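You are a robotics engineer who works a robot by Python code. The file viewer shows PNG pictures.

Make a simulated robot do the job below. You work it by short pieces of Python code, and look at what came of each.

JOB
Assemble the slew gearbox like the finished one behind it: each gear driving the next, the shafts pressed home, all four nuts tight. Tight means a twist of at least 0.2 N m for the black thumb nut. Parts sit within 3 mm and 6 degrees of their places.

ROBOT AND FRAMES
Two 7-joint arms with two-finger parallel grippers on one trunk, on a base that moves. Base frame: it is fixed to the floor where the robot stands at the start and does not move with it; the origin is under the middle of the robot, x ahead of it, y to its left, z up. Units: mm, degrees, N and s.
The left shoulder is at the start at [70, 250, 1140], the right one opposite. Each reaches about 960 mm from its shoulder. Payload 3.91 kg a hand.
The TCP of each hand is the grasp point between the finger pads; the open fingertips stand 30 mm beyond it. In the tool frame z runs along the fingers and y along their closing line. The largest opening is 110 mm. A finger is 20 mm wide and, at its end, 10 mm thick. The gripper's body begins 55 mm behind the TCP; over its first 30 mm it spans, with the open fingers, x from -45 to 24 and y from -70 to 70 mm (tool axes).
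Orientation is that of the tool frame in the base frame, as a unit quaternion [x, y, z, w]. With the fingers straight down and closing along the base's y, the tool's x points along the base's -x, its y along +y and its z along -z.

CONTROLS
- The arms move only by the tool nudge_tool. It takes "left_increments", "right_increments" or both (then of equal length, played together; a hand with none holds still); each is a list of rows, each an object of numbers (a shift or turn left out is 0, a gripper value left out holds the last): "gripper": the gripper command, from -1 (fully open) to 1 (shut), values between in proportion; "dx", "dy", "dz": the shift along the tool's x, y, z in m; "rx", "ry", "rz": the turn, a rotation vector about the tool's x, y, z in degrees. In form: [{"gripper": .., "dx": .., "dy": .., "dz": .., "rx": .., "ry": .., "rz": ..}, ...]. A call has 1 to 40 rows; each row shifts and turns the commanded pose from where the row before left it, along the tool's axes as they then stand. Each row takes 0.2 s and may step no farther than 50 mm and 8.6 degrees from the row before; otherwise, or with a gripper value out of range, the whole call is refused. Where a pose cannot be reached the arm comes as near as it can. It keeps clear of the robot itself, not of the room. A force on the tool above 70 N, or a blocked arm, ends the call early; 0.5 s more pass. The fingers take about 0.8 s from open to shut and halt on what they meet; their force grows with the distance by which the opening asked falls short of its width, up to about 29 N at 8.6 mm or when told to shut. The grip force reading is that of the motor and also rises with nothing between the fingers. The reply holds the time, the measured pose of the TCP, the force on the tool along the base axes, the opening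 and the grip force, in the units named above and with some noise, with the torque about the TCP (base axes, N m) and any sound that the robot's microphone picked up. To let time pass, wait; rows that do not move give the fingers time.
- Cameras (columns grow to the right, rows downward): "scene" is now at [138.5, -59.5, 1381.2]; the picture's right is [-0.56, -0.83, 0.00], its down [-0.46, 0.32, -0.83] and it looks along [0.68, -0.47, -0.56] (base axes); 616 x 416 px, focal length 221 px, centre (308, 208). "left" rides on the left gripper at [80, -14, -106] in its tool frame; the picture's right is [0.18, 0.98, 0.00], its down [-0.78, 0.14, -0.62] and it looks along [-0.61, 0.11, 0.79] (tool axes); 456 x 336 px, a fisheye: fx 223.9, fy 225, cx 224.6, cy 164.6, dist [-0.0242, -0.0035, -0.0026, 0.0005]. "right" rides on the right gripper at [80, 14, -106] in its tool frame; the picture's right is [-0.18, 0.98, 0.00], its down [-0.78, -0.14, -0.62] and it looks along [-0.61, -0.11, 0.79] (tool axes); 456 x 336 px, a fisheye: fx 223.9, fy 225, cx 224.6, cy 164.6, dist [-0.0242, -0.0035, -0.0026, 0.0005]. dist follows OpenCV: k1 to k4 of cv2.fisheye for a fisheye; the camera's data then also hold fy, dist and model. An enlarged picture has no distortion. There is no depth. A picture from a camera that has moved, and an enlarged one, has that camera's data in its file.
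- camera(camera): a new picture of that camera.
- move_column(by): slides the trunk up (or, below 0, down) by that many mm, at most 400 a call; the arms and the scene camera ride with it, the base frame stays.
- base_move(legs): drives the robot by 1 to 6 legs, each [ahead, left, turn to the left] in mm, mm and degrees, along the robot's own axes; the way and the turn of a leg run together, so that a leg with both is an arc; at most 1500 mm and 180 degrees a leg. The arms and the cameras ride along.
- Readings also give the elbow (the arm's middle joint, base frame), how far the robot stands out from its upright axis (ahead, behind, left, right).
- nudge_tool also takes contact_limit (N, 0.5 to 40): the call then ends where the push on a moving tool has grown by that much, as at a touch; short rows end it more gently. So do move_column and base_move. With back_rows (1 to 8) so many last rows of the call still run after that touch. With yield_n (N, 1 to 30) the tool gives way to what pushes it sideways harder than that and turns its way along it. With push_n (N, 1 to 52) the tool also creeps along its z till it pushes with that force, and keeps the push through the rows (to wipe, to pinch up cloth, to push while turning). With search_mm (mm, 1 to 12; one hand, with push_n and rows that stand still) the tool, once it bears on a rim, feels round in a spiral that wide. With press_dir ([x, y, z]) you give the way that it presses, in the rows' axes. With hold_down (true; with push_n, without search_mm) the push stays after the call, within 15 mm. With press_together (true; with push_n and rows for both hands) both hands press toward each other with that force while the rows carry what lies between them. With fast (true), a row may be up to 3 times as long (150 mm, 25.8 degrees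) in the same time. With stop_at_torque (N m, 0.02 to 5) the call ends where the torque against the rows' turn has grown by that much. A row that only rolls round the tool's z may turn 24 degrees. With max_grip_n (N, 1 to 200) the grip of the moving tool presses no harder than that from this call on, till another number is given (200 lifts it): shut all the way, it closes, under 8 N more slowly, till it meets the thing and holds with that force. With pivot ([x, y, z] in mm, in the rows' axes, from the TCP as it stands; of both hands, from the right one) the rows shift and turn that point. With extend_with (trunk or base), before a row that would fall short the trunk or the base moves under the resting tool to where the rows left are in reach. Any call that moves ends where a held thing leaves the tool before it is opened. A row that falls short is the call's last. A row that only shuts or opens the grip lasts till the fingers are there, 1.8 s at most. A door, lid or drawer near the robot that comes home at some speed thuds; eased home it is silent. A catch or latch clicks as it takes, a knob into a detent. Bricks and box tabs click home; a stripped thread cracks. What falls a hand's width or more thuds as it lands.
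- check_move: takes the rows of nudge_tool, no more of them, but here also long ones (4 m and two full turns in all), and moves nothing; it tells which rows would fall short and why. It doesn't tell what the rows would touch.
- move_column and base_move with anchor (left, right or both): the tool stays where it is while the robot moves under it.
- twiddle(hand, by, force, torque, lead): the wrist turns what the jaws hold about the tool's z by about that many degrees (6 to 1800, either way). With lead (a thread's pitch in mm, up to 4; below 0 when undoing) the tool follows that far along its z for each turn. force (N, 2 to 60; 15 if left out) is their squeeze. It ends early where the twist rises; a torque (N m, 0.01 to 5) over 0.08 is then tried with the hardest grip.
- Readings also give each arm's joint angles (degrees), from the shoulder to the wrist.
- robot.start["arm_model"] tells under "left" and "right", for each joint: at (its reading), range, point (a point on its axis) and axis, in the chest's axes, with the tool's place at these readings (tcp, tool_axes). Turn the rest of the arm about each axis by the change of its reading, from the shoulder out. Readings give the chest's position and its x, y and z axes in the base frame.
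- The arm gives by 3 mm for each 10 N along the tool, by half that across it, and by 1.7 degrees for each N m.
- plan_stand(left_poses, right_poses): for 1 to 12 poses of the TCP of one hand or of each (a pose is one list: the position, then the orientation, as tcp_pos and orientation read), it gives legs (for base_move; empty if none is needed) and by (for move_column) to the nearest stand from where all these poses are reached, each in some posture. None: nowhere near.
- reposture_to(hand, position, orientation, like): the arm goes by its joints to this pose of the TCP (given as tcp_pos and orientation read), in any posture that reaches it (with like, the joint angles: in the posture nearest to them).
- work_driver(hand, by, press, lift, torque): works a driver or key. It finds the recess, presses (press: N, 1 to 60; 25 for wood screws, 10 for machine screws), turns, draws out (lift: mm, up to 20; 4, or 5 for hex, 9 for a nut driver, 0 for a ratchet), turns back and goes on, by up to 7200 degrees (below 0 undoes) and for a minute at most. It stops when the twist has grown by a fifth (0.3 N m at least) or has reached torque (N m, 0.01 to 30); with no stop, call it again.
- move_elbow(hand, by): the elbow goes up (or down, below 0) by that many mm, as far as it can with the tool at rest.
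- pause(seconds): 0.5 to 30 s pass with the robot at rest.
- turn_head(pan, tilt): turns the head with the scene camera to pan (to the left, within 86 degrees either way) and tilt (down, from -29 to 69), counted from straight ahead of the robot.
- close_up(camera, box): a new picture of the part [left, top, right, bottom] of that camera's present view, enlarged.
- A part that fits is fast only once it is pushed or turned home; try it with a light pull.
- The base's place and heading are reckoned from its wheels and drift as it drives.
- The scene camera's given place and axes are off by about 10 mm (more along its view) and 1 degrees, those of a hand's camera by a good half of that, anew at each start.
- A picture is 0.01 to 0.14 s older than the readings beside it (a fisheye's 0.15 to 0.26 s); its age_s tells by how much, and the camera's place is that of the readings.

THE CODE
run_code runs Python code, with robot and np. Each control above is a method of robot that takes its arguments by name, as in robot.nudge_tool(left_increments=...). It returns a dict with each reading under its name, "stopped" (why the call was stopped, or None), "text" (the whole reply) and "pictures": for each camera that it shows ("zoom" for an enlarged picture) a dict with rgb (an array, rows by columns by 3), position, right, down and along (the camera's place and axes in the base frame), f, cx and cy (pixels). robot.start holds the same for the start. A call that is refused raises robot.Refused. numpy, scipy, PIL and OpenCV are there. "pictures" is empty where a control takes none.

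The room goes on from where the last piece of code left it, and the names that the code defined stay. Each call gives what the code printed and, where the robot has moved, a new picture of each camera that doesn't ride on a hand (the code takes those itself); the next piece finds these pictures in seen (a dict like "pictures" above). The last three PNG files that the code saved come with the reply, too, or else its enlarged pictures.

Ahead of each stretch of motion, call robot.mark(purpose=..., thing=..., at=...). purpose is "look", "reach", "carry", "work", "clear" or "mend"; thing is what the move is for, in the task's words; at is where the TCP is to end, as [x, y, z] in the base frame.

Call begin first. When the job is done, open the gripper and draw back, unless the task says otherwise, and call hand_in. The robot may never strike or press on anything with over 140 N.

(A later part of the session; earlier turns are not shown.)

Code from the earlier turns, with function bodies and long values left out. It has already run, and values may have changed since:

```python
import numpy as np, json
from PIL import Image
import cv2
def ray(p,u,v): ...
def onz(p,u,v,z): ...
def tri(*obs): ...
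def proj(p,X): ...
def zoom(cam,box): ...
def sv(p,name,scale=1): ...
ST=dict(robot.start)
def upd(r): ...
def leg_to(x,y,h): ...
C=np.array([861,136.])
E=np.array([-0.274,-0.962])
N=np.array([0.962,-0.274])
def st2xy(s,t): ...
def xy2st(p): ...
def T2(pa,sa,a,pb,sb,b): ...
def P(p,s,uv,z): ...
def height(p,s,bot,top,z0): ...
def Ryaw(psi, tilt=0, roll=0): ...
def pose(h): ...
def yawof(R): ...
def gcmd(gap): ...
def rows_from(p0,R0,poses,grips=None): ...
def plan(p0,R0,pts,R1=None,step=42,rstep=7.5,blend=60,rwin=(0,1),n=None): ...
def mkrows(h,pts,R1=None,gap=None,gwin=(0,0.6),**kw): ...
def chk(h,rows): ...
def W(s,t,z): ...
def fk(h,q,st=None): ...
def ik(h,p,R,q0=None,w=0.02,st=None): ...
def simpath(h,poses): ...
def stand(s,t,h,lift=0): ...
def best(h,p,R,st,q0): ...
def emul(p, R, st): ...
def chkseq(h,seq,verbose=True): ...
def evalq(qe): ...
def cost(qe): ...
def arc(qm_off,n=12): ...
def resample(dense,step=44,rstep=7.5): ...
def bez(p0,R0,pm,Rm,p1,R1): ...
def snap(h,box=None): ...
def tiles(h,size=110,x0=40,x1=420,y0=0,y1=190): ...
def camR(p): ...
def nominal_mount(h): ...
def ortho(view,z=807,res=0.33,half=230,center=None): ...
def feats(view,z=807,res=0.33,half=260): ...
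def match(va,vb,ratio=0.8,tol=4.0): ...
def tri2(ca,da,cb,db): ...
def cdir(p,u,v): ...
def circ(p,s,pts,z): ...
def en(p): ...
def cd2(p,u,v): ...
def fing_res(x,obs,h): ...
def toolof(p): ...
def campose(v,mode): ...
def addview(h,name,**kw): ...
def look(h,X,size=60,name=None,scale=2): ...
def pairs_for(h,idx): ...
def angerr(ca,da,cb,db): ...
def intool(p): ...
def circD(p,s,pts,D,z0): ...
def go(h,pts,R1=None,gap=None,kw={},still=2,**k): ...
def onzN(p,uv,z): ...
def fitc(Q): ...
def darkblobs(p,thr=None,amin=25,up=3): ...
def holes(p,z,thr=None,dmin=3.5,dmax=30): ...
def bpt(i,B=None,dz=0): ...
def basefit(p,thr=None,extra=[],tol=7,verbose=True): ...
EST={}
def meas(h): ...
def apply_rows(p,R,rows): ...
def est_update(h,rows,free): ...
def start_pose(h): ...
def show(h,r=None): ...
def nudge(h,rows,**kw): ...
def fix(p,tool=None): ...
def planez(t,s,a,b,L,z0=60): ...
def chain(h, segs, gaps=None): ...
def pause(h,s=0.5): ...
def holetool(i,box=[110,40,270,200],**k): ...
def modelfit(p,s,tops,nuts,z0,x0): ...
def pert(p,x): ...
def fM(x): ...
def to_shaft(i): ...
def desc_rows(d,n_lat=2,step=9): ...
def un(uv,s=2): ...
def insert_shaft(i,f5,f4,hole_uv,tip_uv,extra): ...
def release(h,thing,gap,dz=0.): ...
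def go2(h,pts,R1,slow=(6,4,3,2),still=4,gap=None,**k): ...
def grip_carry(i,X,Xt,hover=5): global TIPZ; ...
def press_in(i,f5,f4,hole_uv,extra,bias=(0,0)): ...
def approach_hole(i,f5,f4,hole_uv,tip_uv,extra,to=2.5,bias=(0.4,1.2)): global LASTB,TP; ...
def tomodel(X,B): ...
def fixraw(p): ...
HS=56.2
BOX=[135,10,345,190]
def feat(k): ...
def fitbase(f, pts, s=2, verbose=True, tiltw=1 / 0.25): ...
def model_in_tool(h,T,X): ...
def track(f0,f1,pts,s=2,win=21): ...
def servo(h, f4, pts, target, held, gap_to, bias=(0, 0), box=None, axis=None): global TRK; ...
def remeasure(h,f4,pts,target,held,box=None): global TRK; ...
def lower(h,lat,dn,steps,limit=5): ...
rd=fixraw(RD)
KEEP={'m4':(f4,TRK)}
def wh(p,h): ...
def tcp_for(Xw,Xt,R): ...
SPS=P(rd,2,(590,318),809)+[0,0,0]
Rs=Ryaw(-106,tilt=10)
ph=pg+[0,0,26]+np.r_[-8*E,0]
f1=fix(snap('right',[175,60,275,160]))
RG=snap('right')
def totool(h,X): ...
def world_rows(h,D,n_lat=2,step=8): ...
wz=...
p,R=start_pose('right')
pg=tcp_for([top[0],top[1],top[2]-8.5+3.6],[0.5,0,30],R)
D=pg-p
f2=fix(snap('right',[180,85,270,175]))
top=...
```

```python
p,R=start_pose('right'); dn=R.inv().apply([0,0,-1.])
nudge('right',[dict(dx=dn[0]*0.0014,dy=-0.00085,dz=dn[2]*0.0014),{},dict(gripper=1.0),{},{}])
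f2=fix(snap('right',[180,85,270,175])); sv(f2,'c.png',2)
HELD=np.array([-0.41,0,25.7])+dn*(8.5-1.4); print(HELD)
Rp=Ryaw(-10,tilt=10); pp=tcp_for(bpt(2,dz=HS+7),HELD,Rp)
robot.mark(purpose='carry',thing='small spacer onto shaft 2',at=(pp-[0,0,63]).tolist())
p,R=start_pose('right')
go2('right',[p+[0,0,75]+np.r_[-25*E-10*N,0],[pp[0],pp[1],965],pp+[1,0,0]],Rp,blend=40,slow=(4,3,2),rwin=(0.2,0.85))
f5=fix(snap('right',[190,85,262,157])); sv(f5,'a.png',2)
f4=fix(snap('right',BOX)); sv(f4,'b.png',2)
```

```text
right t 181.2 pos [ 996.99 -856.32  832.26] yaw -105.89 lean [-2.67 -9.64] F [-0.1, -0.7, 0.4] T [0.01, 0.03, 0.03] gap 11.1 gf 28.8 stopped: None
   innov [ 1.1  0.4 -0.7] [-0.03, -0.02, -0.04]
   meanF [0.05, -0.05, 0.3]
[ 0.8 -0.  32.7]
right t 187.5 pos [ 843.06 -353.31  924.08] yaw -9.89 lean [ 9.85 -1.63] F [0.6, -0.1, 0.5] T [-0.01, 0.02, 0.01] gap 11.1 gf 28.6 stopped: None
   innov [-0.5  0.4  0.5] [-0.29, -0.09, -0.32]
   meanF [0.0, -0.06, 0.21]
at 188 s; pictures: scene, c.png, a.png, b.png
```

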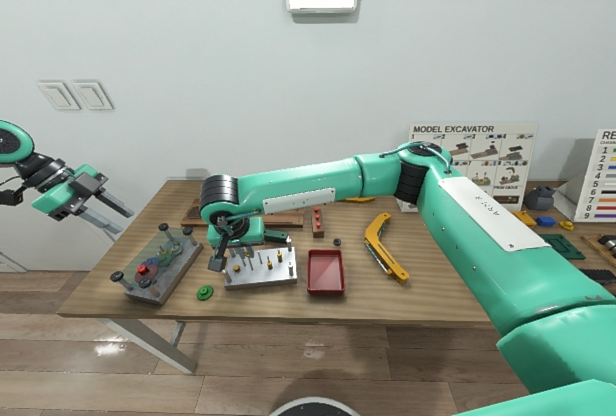

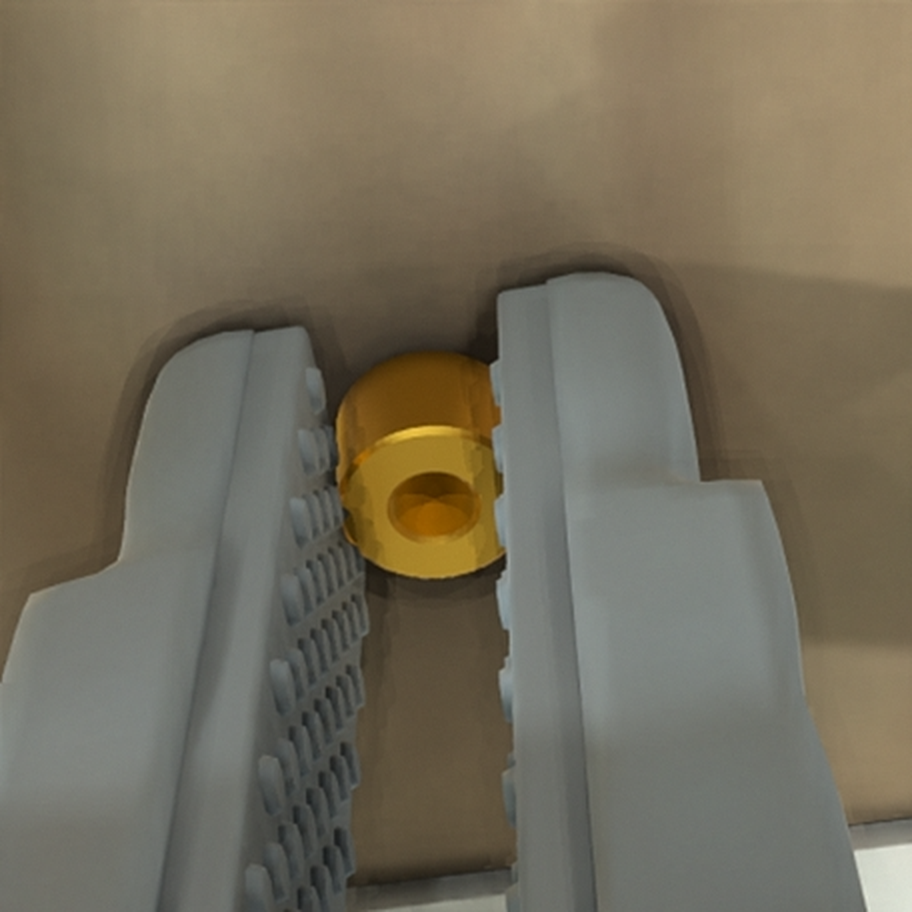

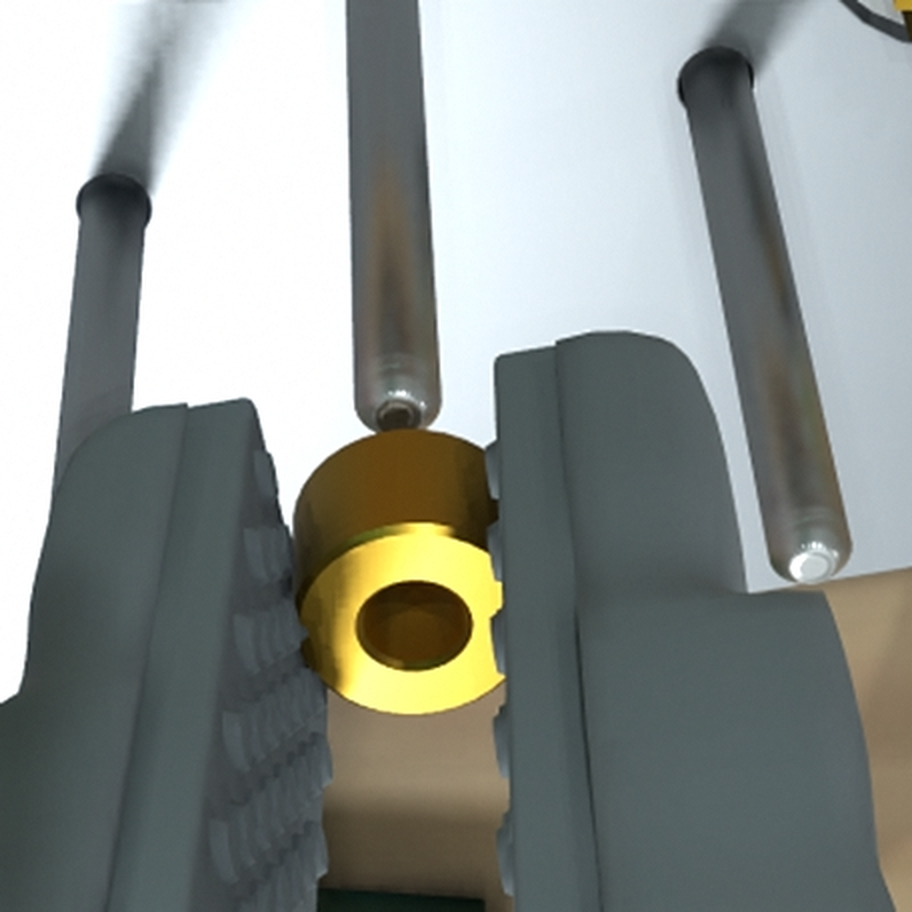

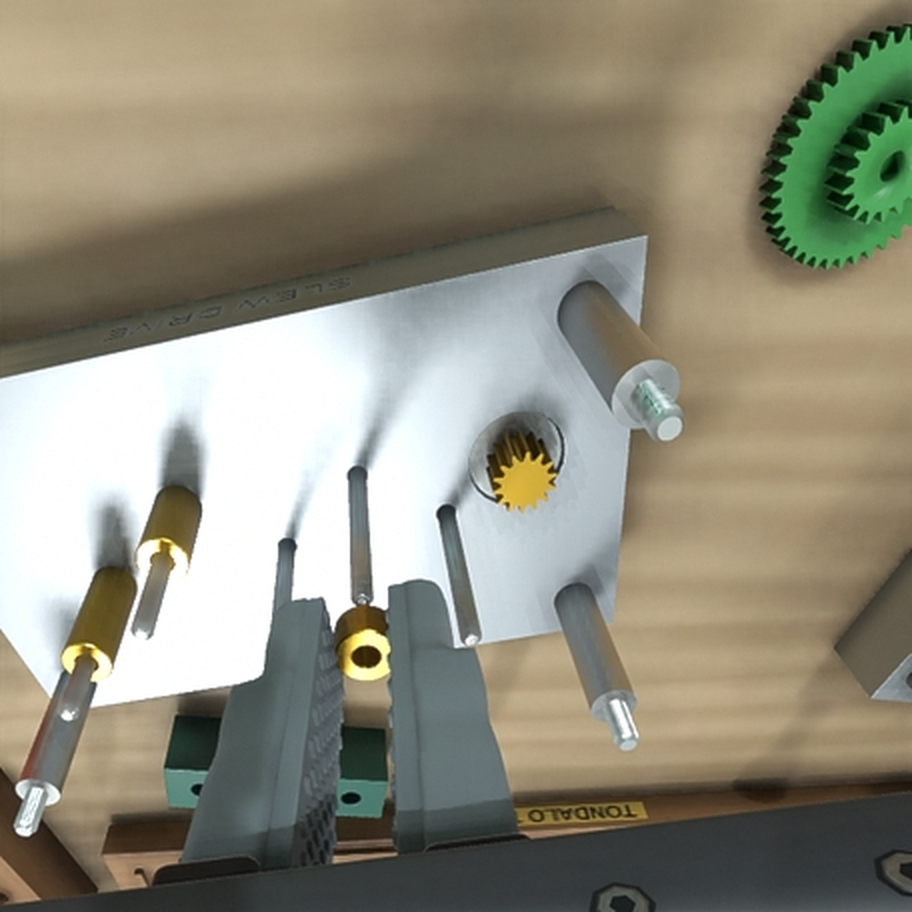

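```python
pts={'cFL':(648,236),'b2':(358,474),'b1':(446,512),'b3':(287,546),'t1':(471,640),'t4':(142,635),'t5':(69,715)}
TRK=fitbase(f4,pts); KEEP['s2']=(f4,TRK)
tg=model_in_tool('right',TRK,feat('t2')); dn=start_pose('right')[1].inv().apply([0,0,-1.])
t=intool(f5)
with np.printoptions(precision=2):
    print('target',tg,'direct',P(t,2,(398,417),tg[2]))
    top=circD(f5,2,[(299,612),(330,556),(412,522),(480,545),(335,688),(415,714),(480,696)],13,start_pose('right')[0][2]-24); print('by size',totool('right',top),'by z',P(t,2,(414,625),23.9))
    HELD=P(t,2,(414,625),23.9)+dn*9; print(HELD)
f4,pts,lat,ax,dn=servo('right',f4,pts,feat('t2'),HELD,3,bias=(0,1.0))
if np.linalg.norm(lat)<2 and ax>0.3:
    r=lower('right',lat,dn,[max(0,ax-1),2,2,3,5,5,5,5,5,5,5,5,4,3,2,1],limit=6)
f5=fix(snap('right',[170,70,280,180])); sv(f5,'a.png',2)
```

```text
base [ 858.11 -313.14  828.03   -0.04    0.03    0.08] px res [0.6 1.4 0.8 0.8 0.3 0.7 0.3]
target [ 2.74 -0.12 39.99] direct [ 2.59 -0.17 39.99]
by size [-3.53 -0.21 27.48] by z [-1.63  0.05 23.9 ]
[-0.06  0.04 32.76]
right t 188.6 pos [ 841.87 -351.76  918.93] yaw -9.80 lean [ 9.86 -1.6 ] F [0.1, 0.5, 0.7] T [0.0, -0.02, -0.03] gap 11.1 gf 28.5 stopped: None
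   innov [ 0.2  0.9 -1.1] [-0.12, -0.02, -0.24]
   meanF [-0.21, -0.05, -0.21]
base [ 858.35 -313.28  828.      0.03    0.01    0.04] px res [0.4 1.2 0.7 1.2 0.6 0.4]
tracked ['cFL', 'b2', 'b1', 'b3', 't4', 't5'] lateral [-0.2 -1.6  0. ] gap 2.5
right t 192.0 pos [ 839.87 -352.66  861.52] yaw -9.73 lean [ 9.87 -1.55] F [-0.7, 0.6, 4.6] T [0.06, 0.04, 0.01] gap 11.1 gf 28.8 stopped: None
   innov [-2.2  0.8  1.3] [-0.14, -0.01, -0.19]
went down 57.4 of 58.5
at 192 s; pictures: scene, b.png, a.png
```

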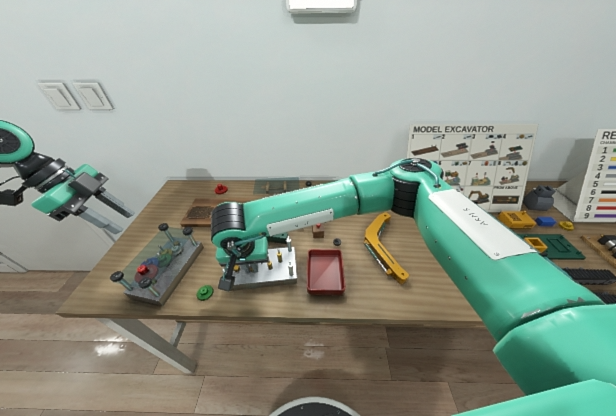

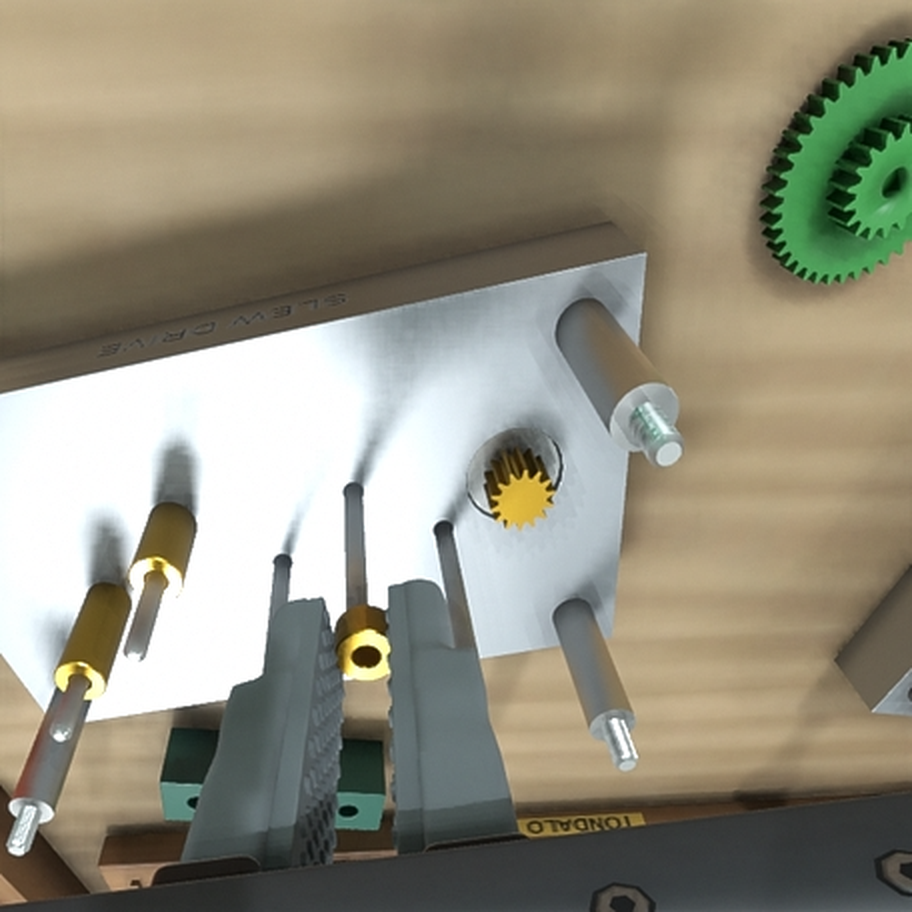

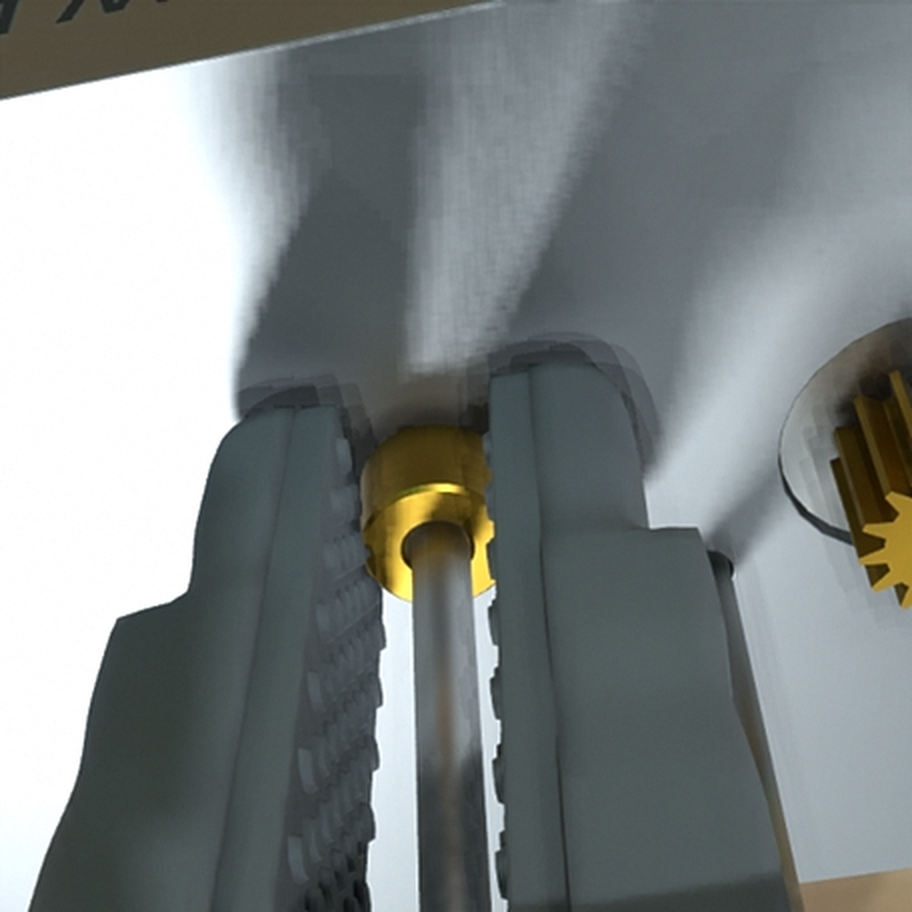

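```python
release('right','small spacer',19)
p,R=start_pose('right')
robot.mark(purpose='reach',thing='spacer and yellow gear at the far right',at=W(1480,380,1100).tolist())
go('right',[[p[0],p[1],950],W(700,130,1010)],Ryaw(-25),gap=70,gwin=(0.45,1),blend=30,rwin=(0.3,1),still=0)
s8=zoom('scene',[222,238,302,288]); sv(s8,'b.png',1.3)
def drive(s,t,hd):
    tg=st2xy(s,t); lg=leg_to(tg[0],tg[1],hd); print('leg',np.round(lg,1))
    r=upd(robot.base_move(legs=[lg])); print(r['stopped'],ST['robot x, y, heading'],xy2st(ST['robot x, y, heading']))
    upd(robot.pause(seconds=0.5))
    for h in ('left','right'): EST[h]=meas(h)
drive(880,-205,-16)
for h in ('left','right'): print(h,xy2st(start_pose(h)[0]),start_pose(h)[0][2],ST[h+'_joint angles'])
```

```text
right t 193.0 pos [ 839.56 -352.52  861.65] yaw -9.69 lean [ 9.85 -1.55] F [1.1, 0.1, 0.0] T [-0.02, 0.02, -0.02] gap 19.0 gf 0.0 stopped: None
   innov [-0.6  0.3  0.2] [0.02, 0.07, -0.13]
   meanF [0.26, 0.18, -0.13]
right t 195.5 pos [ 794.04 -573.08 1009.35] yaw -25.07 lean [ 0.01 -0.04] F [-0.1, 0.0, 0.1] T [-0.01, 0.01, -0.01] gap 70.1 gf 0.2 stopped: None
   innov [-0.4 -0.1 -1.3] [0.1, -0.07, 0.19]
leg [ 140.2 -248.8  -10.5]
None [415.6, -662.4, -15.8] [ 890.1 -209.7]
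left [538.8 365.7] 1029.033000774852 [76.4, 63.3, -62.4, 97.2, 108.1, -93.8, -59.2]
right [1028.7  270.5] 1009.8049271359755 [91.6, 41.1, -81.8, 119.8, -84.6, 97.5, -81.2]
at 198 s; pictures: scene, b.png
```

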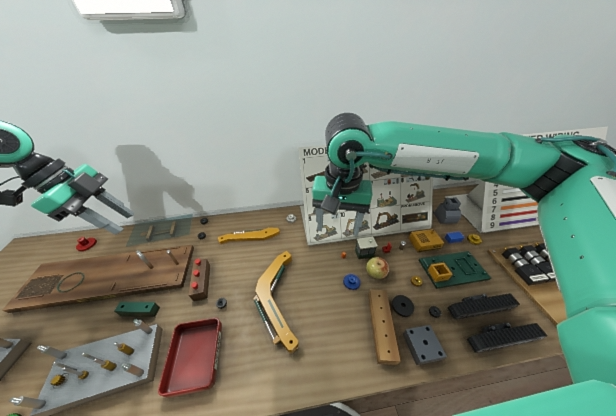

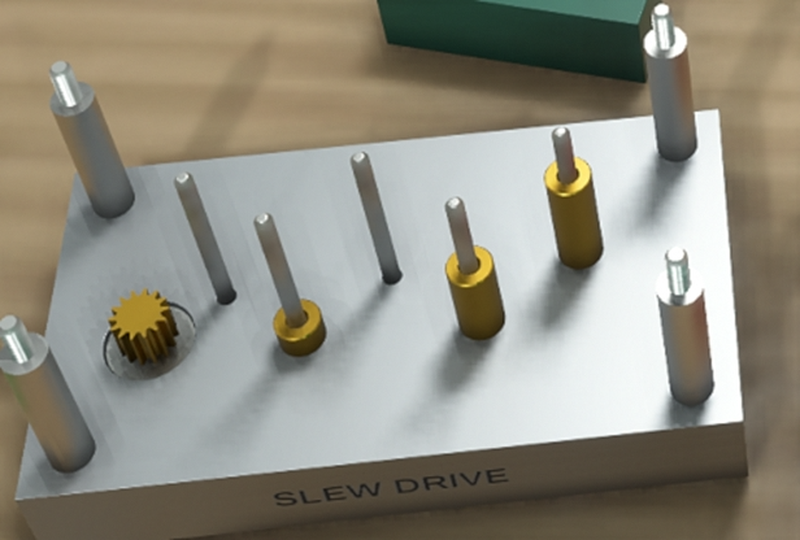

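```python
S5=robot.camera(camera='scene')['pictures']['scene']
a=zoom('scene',[400,180,500,255]); sv(a,'a.png',1.7); sA=a
LC=snap('left'); sv(LC,'b.png',2)
RH=snap('right'); sv(RH,'c.png',2)
```

```text
at 198 s; pictures: a.png, b.png, c.png
```

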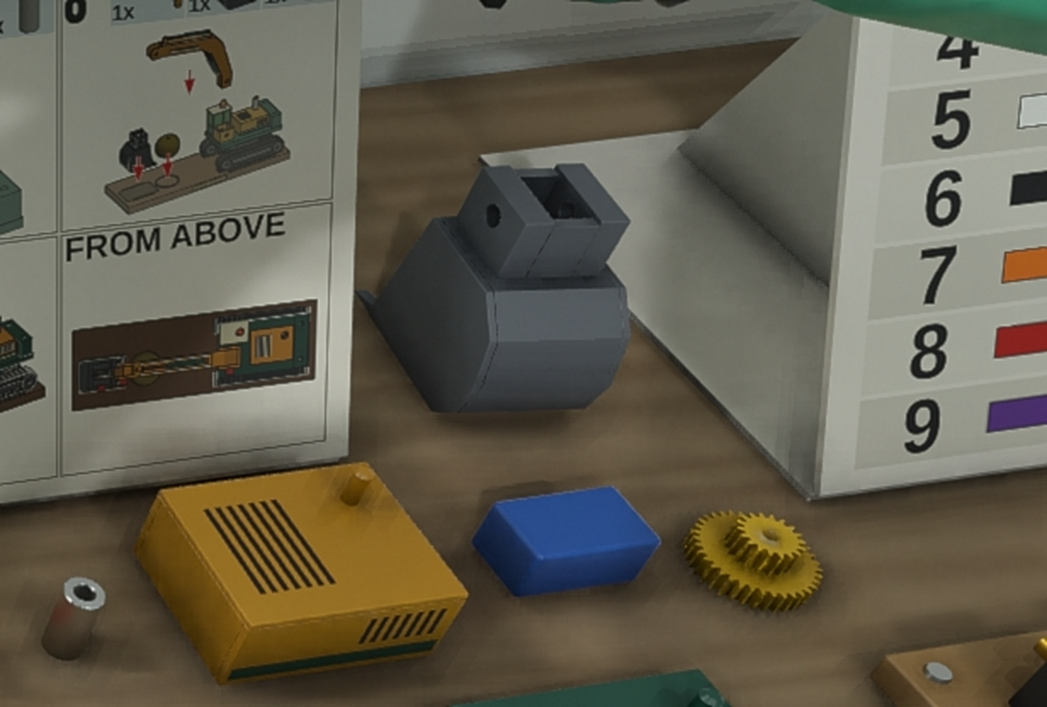

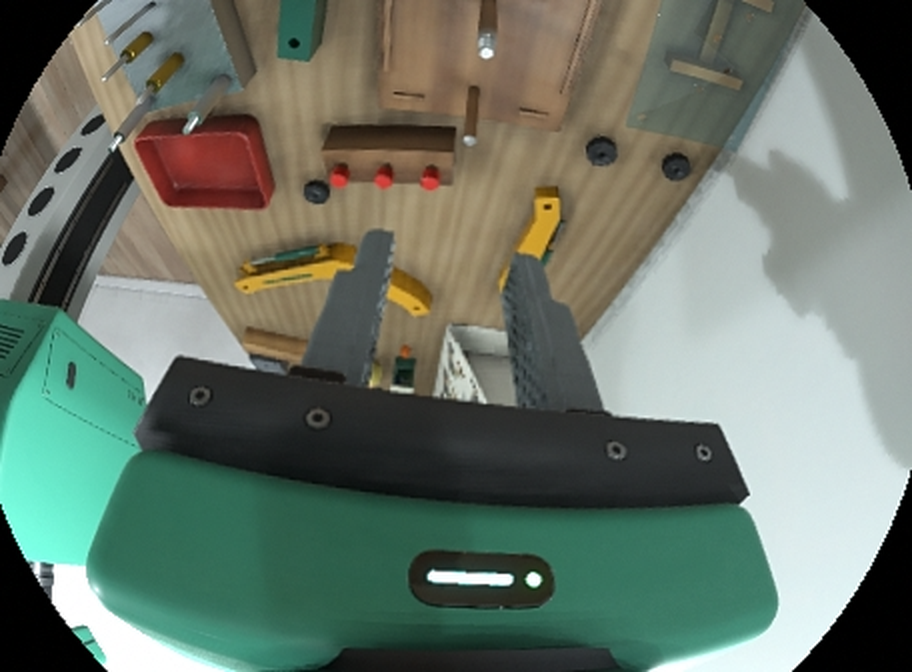

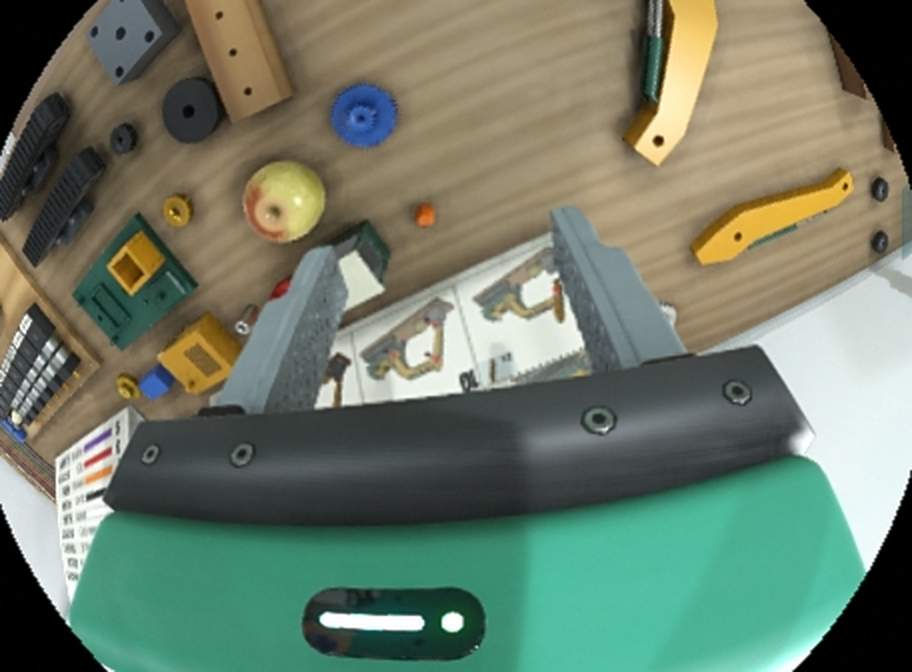

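```python
def both(rowsL,rowsR,**kw):
    n=max(len(rowsL),len(rowsR)); rowsL=rowsL+[{}]*(n-len(rowsL)); rowsR=rowsR+[{}]*(n-len(rowsR))
    r=robot.check_move(left_increments=rowsL,right_increments=rowsR)
    if not r['text'].startswith('every'): print('NOT MOVED',r['text']); return None
    r=upd(robot.nudge_tool(left_increments=rowsL,right_increments=rowsR,**kw))
    for h,rows in (('left',rowsL),('right',rowsR)): est_update(h,rows,r['stopped'] is None); show(h); print('   ',ST[h+'_joint angles'],xy2st(ST[h+'_elbow']),ST[h+'_elbow'][2])
    return r
rh=fix(RH); bl=P(rh,2,(362,117),817); print('blue now',bl,'drift',bl-P(rd,2,(321,172),817),'beacon',P(rh,2,(426,216),815)-P(rd,2,(371,273),812))
WH=np.array([1087.2,-898.3,817])
Rw=Ryaw(-106,tilt=15); pgw=tcp_for([WH[0],WH[1],811.6],[3,0,30],Rw); phw=pgw+[0,0,45]+np.r_[-25*E,0]; print(xy2st(phw),phw)
rowsL=mkrows('left',[phw+[0,0,70]+np.r_[-60*E-20*N,0],phw],Rw,gap=34,blend=50)+[{}]*4
rowsR=mkrows('right',[W(1470,370,1105)],Ryaw(-42),gap=100)+[{}]*4
robot.mark(purpose='look',thing='missing spacer behind the bucket, on the way to the yellow and white gears',at=W(1470,370,1105).tolist())
both(rowsL,rowsR)
RI=snap('right'); sv(RI,'a.png',2)
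ri=look('right',W(1470,500,810),110,'b.png')
LD=snap('left'); sv(LD,'c.png',2)
```

```text
blue now [ 789.  -955.6  817. ] drift [-0.5 -5.7  0. ] beacon [ 2.4 -7.6  3. ]
[903.1 501. ] [1095.4 -869.6  886.4]
left t 202.6 pos [1094.91 -869.6   885.8 ] yaw -106.02 lean [ -4.09 -14.29] F [-0.4, 0.0, 0.5] T [-0.01, 0.0, -0.04] gap 33.7 gf 0.0 stopped: None
    [76.9, 11.9, -77.2, 65.1, 83.6, -81.5, -39.2] [575.1 250.7] 1055.7
right t 202.6 pos [  813.7  -1379.98  1105.06] yaw -41.99 lean [0.07 0.  ] F [-0.1, 0.3, 0.2] T [0.02, 0.0, 0.03] gap 100.0 gf 0.1 stopped: None
    [97.4, 69.6, -75.9, 78.9, -91.7, 110.7, -144.7] [1509.1   17.5] 1163.0
at 203 s; pictures: scene, a.png, b.png, c.png
```

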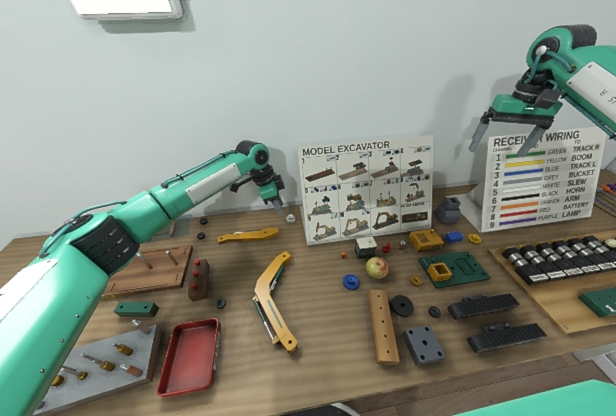

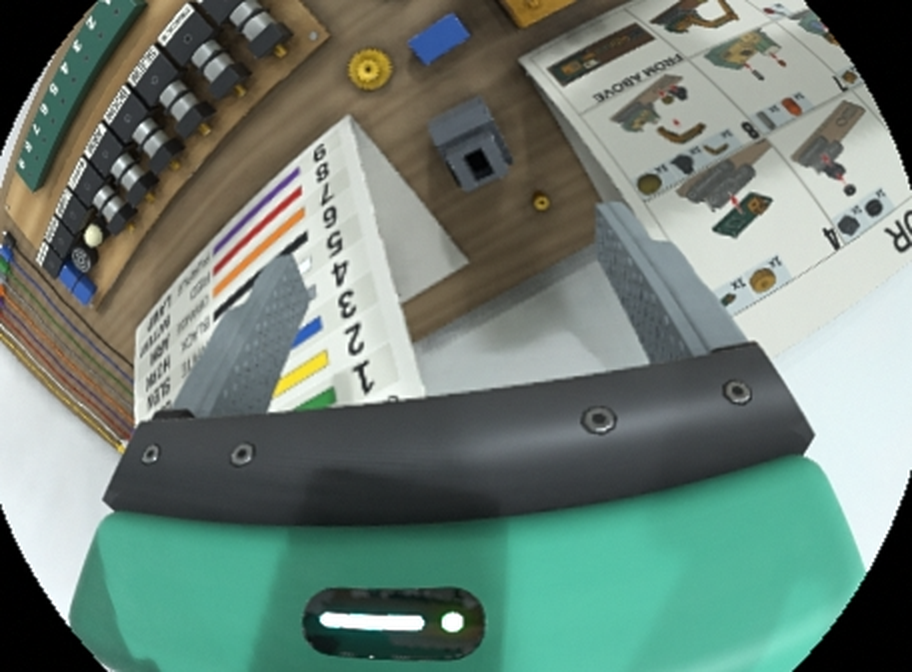

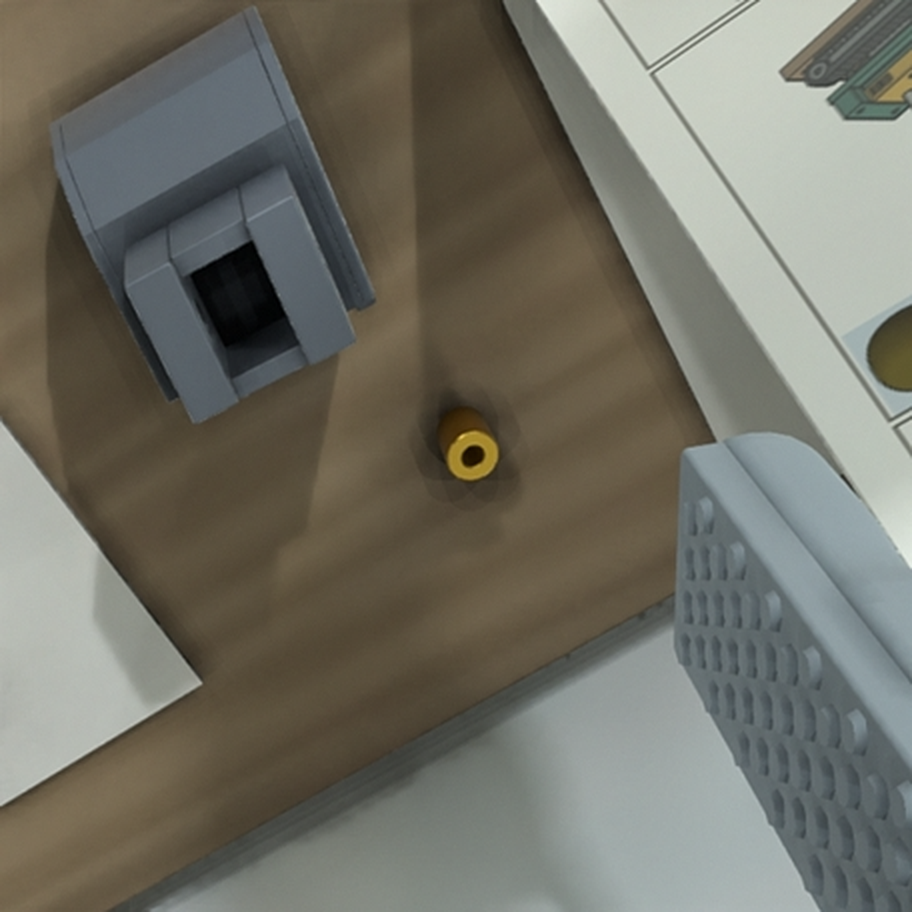

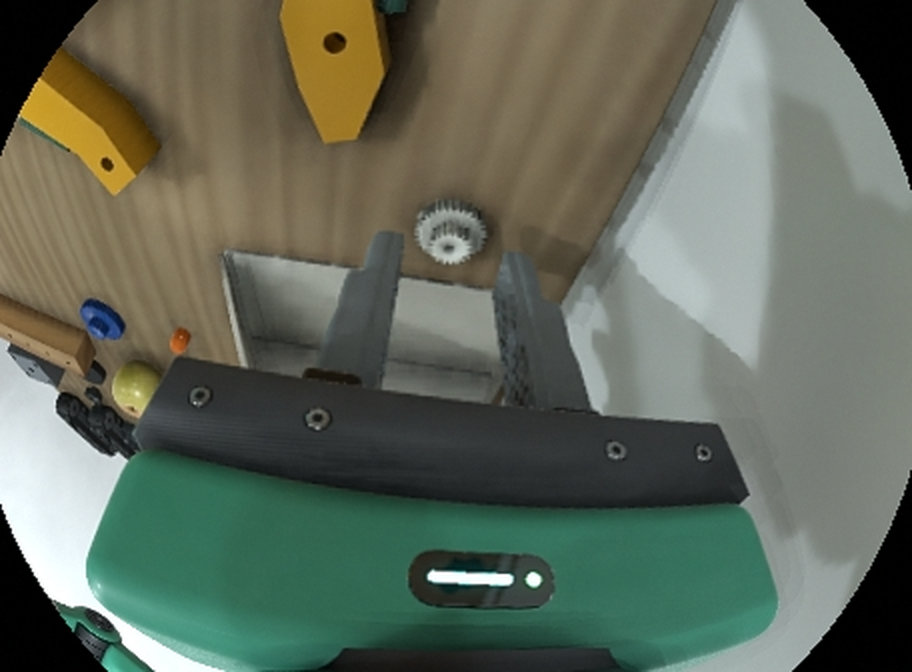

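```python
RIf=fix(RI)
def S(p,s,uv,z): return np.round(xy2st(P(p,s,uv,z)),1)
print('spacer',S(ri,2,(472,456),818),P(ri,2,(472,456),818),height(ri,2,(462,432),(472,456),800))
print('exc plate edge',S(ri,2,(500,0),802),S(ri,2,(716,440),802),'corner',S(RIf,2,(519,60),802))
print('recv plate',S(ri,2,(0,415),802),S(ri,2,(203,684),802),'corner',S(RIf,2,(349,115),802))
print('table back',S(ri,2,(125,908),800),S(ri,2,(672,597),800))
print('bucket blade',S(ri,2,(376,303),803),S(ri,2,(170,402),803))
for nm,a,b in [('lug back-left',(355,341),(484,167)),('lug front-left',(287,166),(531,221)),('lug front-right',(130,245),(630,219))]:
    X,e=T2(ri,2,a,sA,1.7,b); print(nm,xy2st(X),X[2],e)
X,e=T2(RIf,2,(367,68),sA,1.7,(770,536)); print('yellow tri',xy2st(X),X[2],e,'yellow',P(RIf,2,(367,68),817),S(RIf,2,(367,68),817))
r2_=fix(snap('right',[130,30,260,210])); sv(r2_,'a.png',2)
r3b=fix(snap('right',[240,10,420,190])); sv(r3b,'b.png',2)
s9=zoom('scene',[400,110,540,245]); sv(s9,'c.png',1.7)
```

```text
spacer [1450.3  491.9] [  936.8 -1393.2   818. ] (array([  937.7, -1393.4,   800. ]), np.float64(16.031243317533836))
exc plate edge [1395.2  409.5] [1397.3  533.4] corner [1393.5  368.8]
recv plate [1545.   416.7] [1547.8  513.8] corner [1544.   320.2]
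table back [1616.3  568.4] [1425.6  570.2]
bucket blade [1451.4  449.7] [1507.1  439.7]
lug back-left [1453.   419.2] 902.0682126825512 [0.7, 0.7]
lug front-left [1446.1  385.5] 906.0405056785632 [0.2, 0.2]
lug front-right [1476.1  378.6] 908.760083812286 [0.5, 0.5]
yellow tri [1498.5  295.8] 838.1432393193205 [2.9, 2.9] yellow [  735.8 -1388.2   817. ] [1500.6  297.2]
at 203 s; pictures: a.png, b.png, c.png
```

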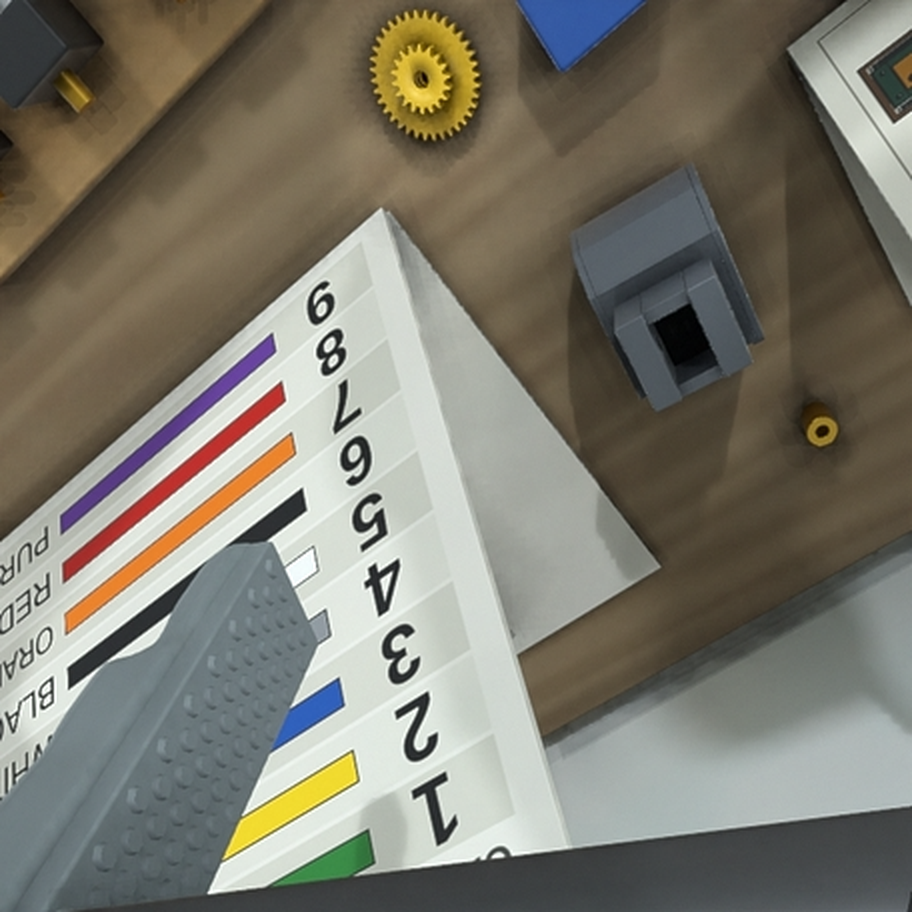

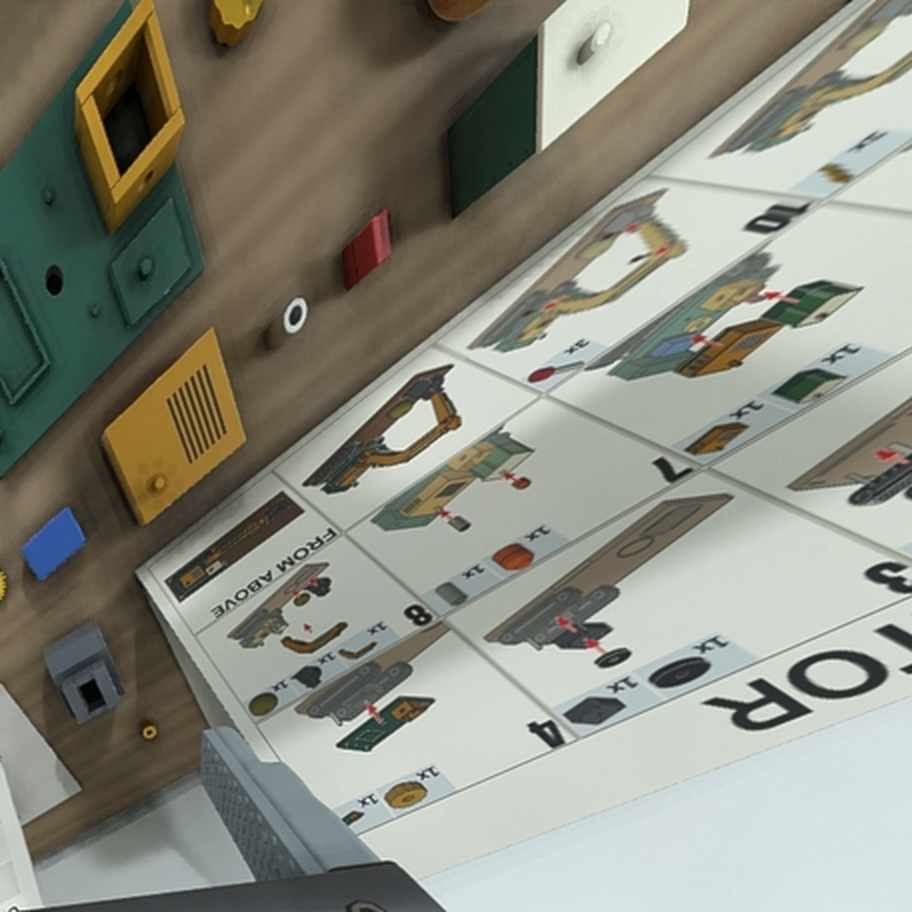

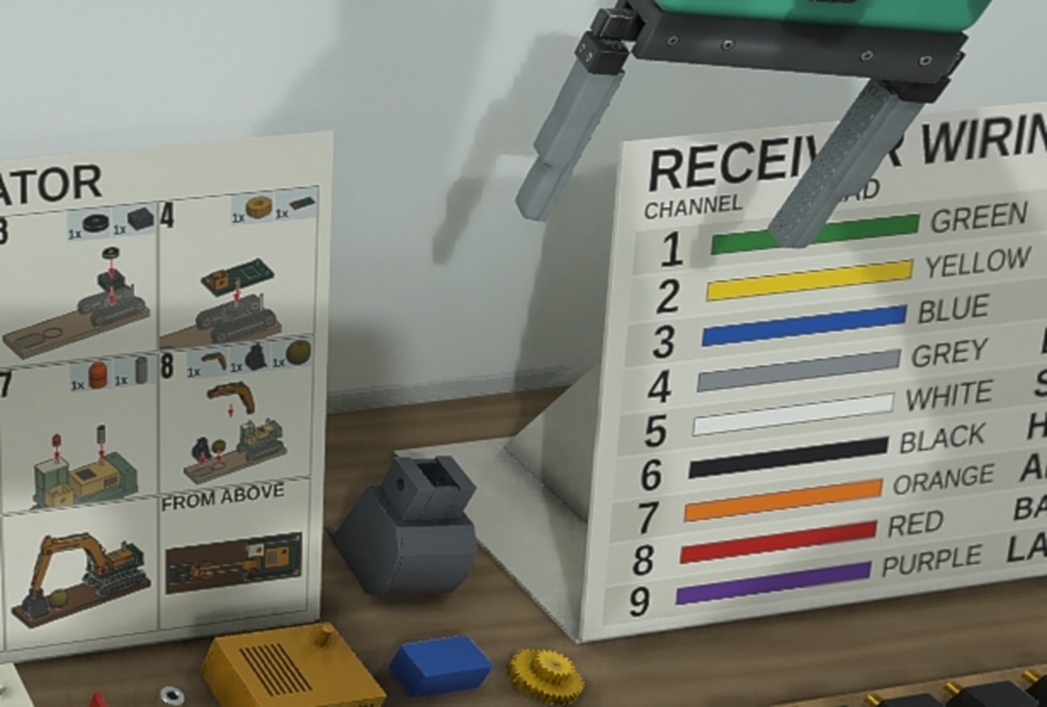

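```python
def overlay(p,segs,name,s=1.7):
    im=cv2.resize(p['rgb'],None,fx=s,fy=s,interpolation=cv2.INTER_CUBIC).copy()
    for pts,col in segs:
        uv=(proj(p,pts)*s+(s-1)/2).astype(np.int32); cv2.polylines(im,[uv],False,col,1,cv2.LINE_AA)
    Image.fromarray(im).save(name)
def ring(c,ax,r):
    a=np.cross(ax,[0.1,0.2,1.]); a/=np.linalg.norm(a); b=np.cross(ax,a); th=np.linspace(0,2*np.pi,40)
    return c+r*(np.outer(np.cos(th),a)+np.outer(np.sin(th),b))
def wrist_geom(h):
    p,R,pts=fk(h,ST[h+'_joint angles']); w=pts[5]; fa=(pts[5]-pts[4]); fa/=np.linalg.norm(fa); ax=np.cross(fa,R.apply([0,0,1.])); ax/=np.linalg.norm(ax); return w,fa,ax,p,R
for h,box,nm in (('left',[195,125,315,215],'a.png'),('right',[470,10,616,160],'b.png')):
    z=zoom('scene',box); w,fa,ax,p,R=wrist_geom(h)
    segs=[(ring(w+ax*40,ax,45),(255,0,0)),(ring(w-ax*40,ax,45),(0,0,255)),(ring(w-fa*80,fa,40),(255,255,0)),(ring(w-fa*160,fa,45),(255,255,0)),(np.array([w,p,p+R.apply([0,0,30])]),(255,0,255))]
    overlay(z,segs,nm)
```

```text
at 203 s; pictures: a.png, b.png
```

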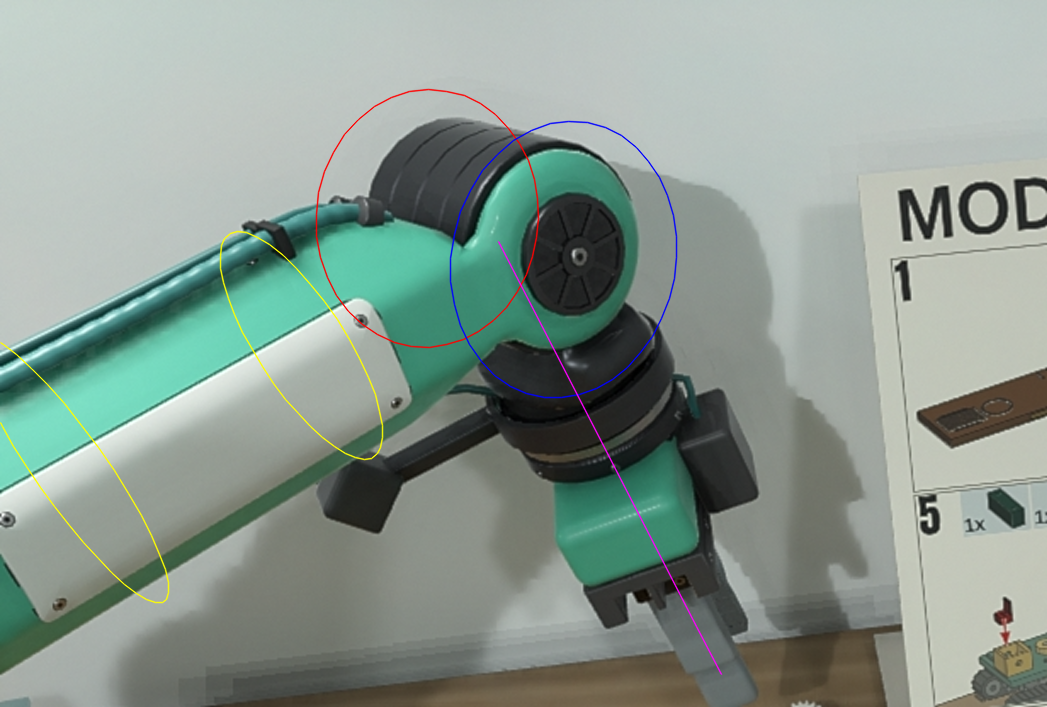

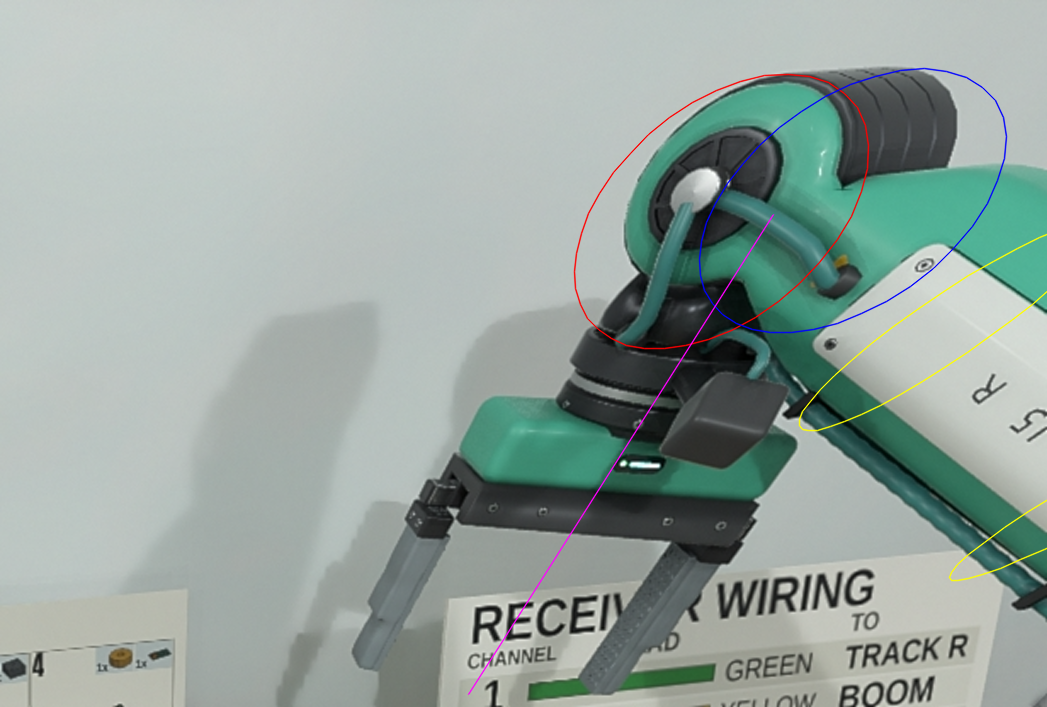

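```python
E3=np.r_[E,0]; N3=np.r_[N,0]; C3=np.r_[C,800]
def sth(X): X=np.atleast_2d(X)-C3; return np.stack([X@E3,X@N3,X[:,2]],1)
def on_plane(p,s,uv,n,X0):
    o,d=ray(p,*un(uv,s)); return o+d*((X0-o)@n)/(d@n)
for uv in [(388,210),(470,490),(568,846)]: print('recv edge',sth(on_plane(r2_,2,uv,E3,W(1545,0,800))))
for lean in (20,22,25):
    n=np.cos(np.radians(lean))*N3-np.sin(np.radians(lean))*np.array([0,0,1.])
    print(lean,'exc top',[sth(on_plane(r3b,2,uv,n,W(1400,369,800)))[0] for uv in [(385,862),(912,682)]],'right edge',sth(on_plane(r3b,2,(275,765),n,W(1400,369,800)))[0])
def hand_pts(gap):
    g=lambda a,b,n: np.linspace(a,b,n); out=[]
    def box(x,y,z,n=(3,5,3)): out.extend([[a,b,c] for a in g(*x,n[0]) for b in g(*y,n[1]) for c in g(*z,n[2])])
    for sg in (-1,1): box((-10,10),(sg*gap/2,sg*(gap/2+10)),(3,30),(2,2,3)); box((-10,10),(sg*gap/2,sg*(gap/2+15)),(-55,3),(2,2,5))
    box((-24,24),(-55,55),(-108,-55),(3,9,5)); box((-47,-24),(-22,22),(-125,-72)); 
    for z in g(-165,-108,5): out.extend([[34*np.cos(a),34*np.sin(a),z] for a in g(0,2*np.pi,12)])
    return np.array(out)
def arm_pts(h,p,R,q,gap):
    sg=1 if h=='right' else -1; cam=np.array([[a,b,c] for a in (62,80,98) for b in (sg*14-17,sg*14,sg*14+17) for c in (-130,-112,-95)]+[[50,sg*8,-135]])
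    _,_,pts=fk(h,q); w=p+R.apply([0,0,-190]); fa=pts[5]-pts[4]; fa/=np.linalg.norm(fa); ax=np.cross(fa,R.apply([0,0,1.])); ax/=np.linalg.norm(ax)
    A={'hand':R.apply(hand_pts(gap))+p,'cam':R.apply(cam)+p,'wrist':np.vstack([ring(w+ax*k,ax,35) for k in (-46,0,46)]),'fore':np.vstack([ring(w-fa*k,fa,43) for k in range(40,300,15)])}
    return A
def d_face(Q,s0,s1,t0,lean,L):
    a=np.radians(lean); u=(Q[:,1]-t0)*np.sin(a)+Q[:,2]*np.cos(a); v=(Q[:,1]-t0)*np.cos(a)-Q[:,2]*np.sin(a)
    return np.sqrt(np.maximum(0,np.maximum(s0-Q[:,0],Q[:,0]-s1))**2+np.maximum(0,np.maximum(-u,u-L))**2+np.maximum(0,np.abs(v-1.5)-1.5)**2)
def d_box(Q,lo,hi): return np.linalg.norm(np.maximum(0,np.maximum(np.array(lo)-Q,Q-np.array(hi))),axis=1)
def clearance(h,poses,gap,obst):
    q=None; best={}
    for i,(p,R) in enumerate(poses):
        q,e=ik(h,p,R,q)
        for nm,X in arm_pts(h,p,R,q,gap).items():
            Q=sth(X)
            for on,fn in obst.items():
                d=fn(Q).min()
                if d<best.get((nm,on),(1e9,))[0]: best[(nm,on)]=(d,i)
    print('q end',q,'err %.1f'%e,[(k,round(float(v[0])),v[1]) for k,v in best.items() if v[0]<35])
```

```text
recv edge [[1545.8  322.3   -6.8]]
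recv edge [[1545.8  393.8  122.3]]
recv edge [[1545.8  452.2  234.5]]
20 exc top [array([1385.4,  472.6,  284.1]), array([1260.7,  475.7,  292.6])] right edge [1396.1  450.1  222.4]
22 exc top [array([1383. ,  481.3,  277.5]), array([1251.2,  484.9,  286.3])] right edge [1394.7  455.9  214.7]
25 exc top [array([1379.5,  494.1,  267.8]), array([1237.1,  498.3,  277. ])] right edge [1392.8  464.2  203.7]
at 203 s; pictures: none, as the robot has not moved
```

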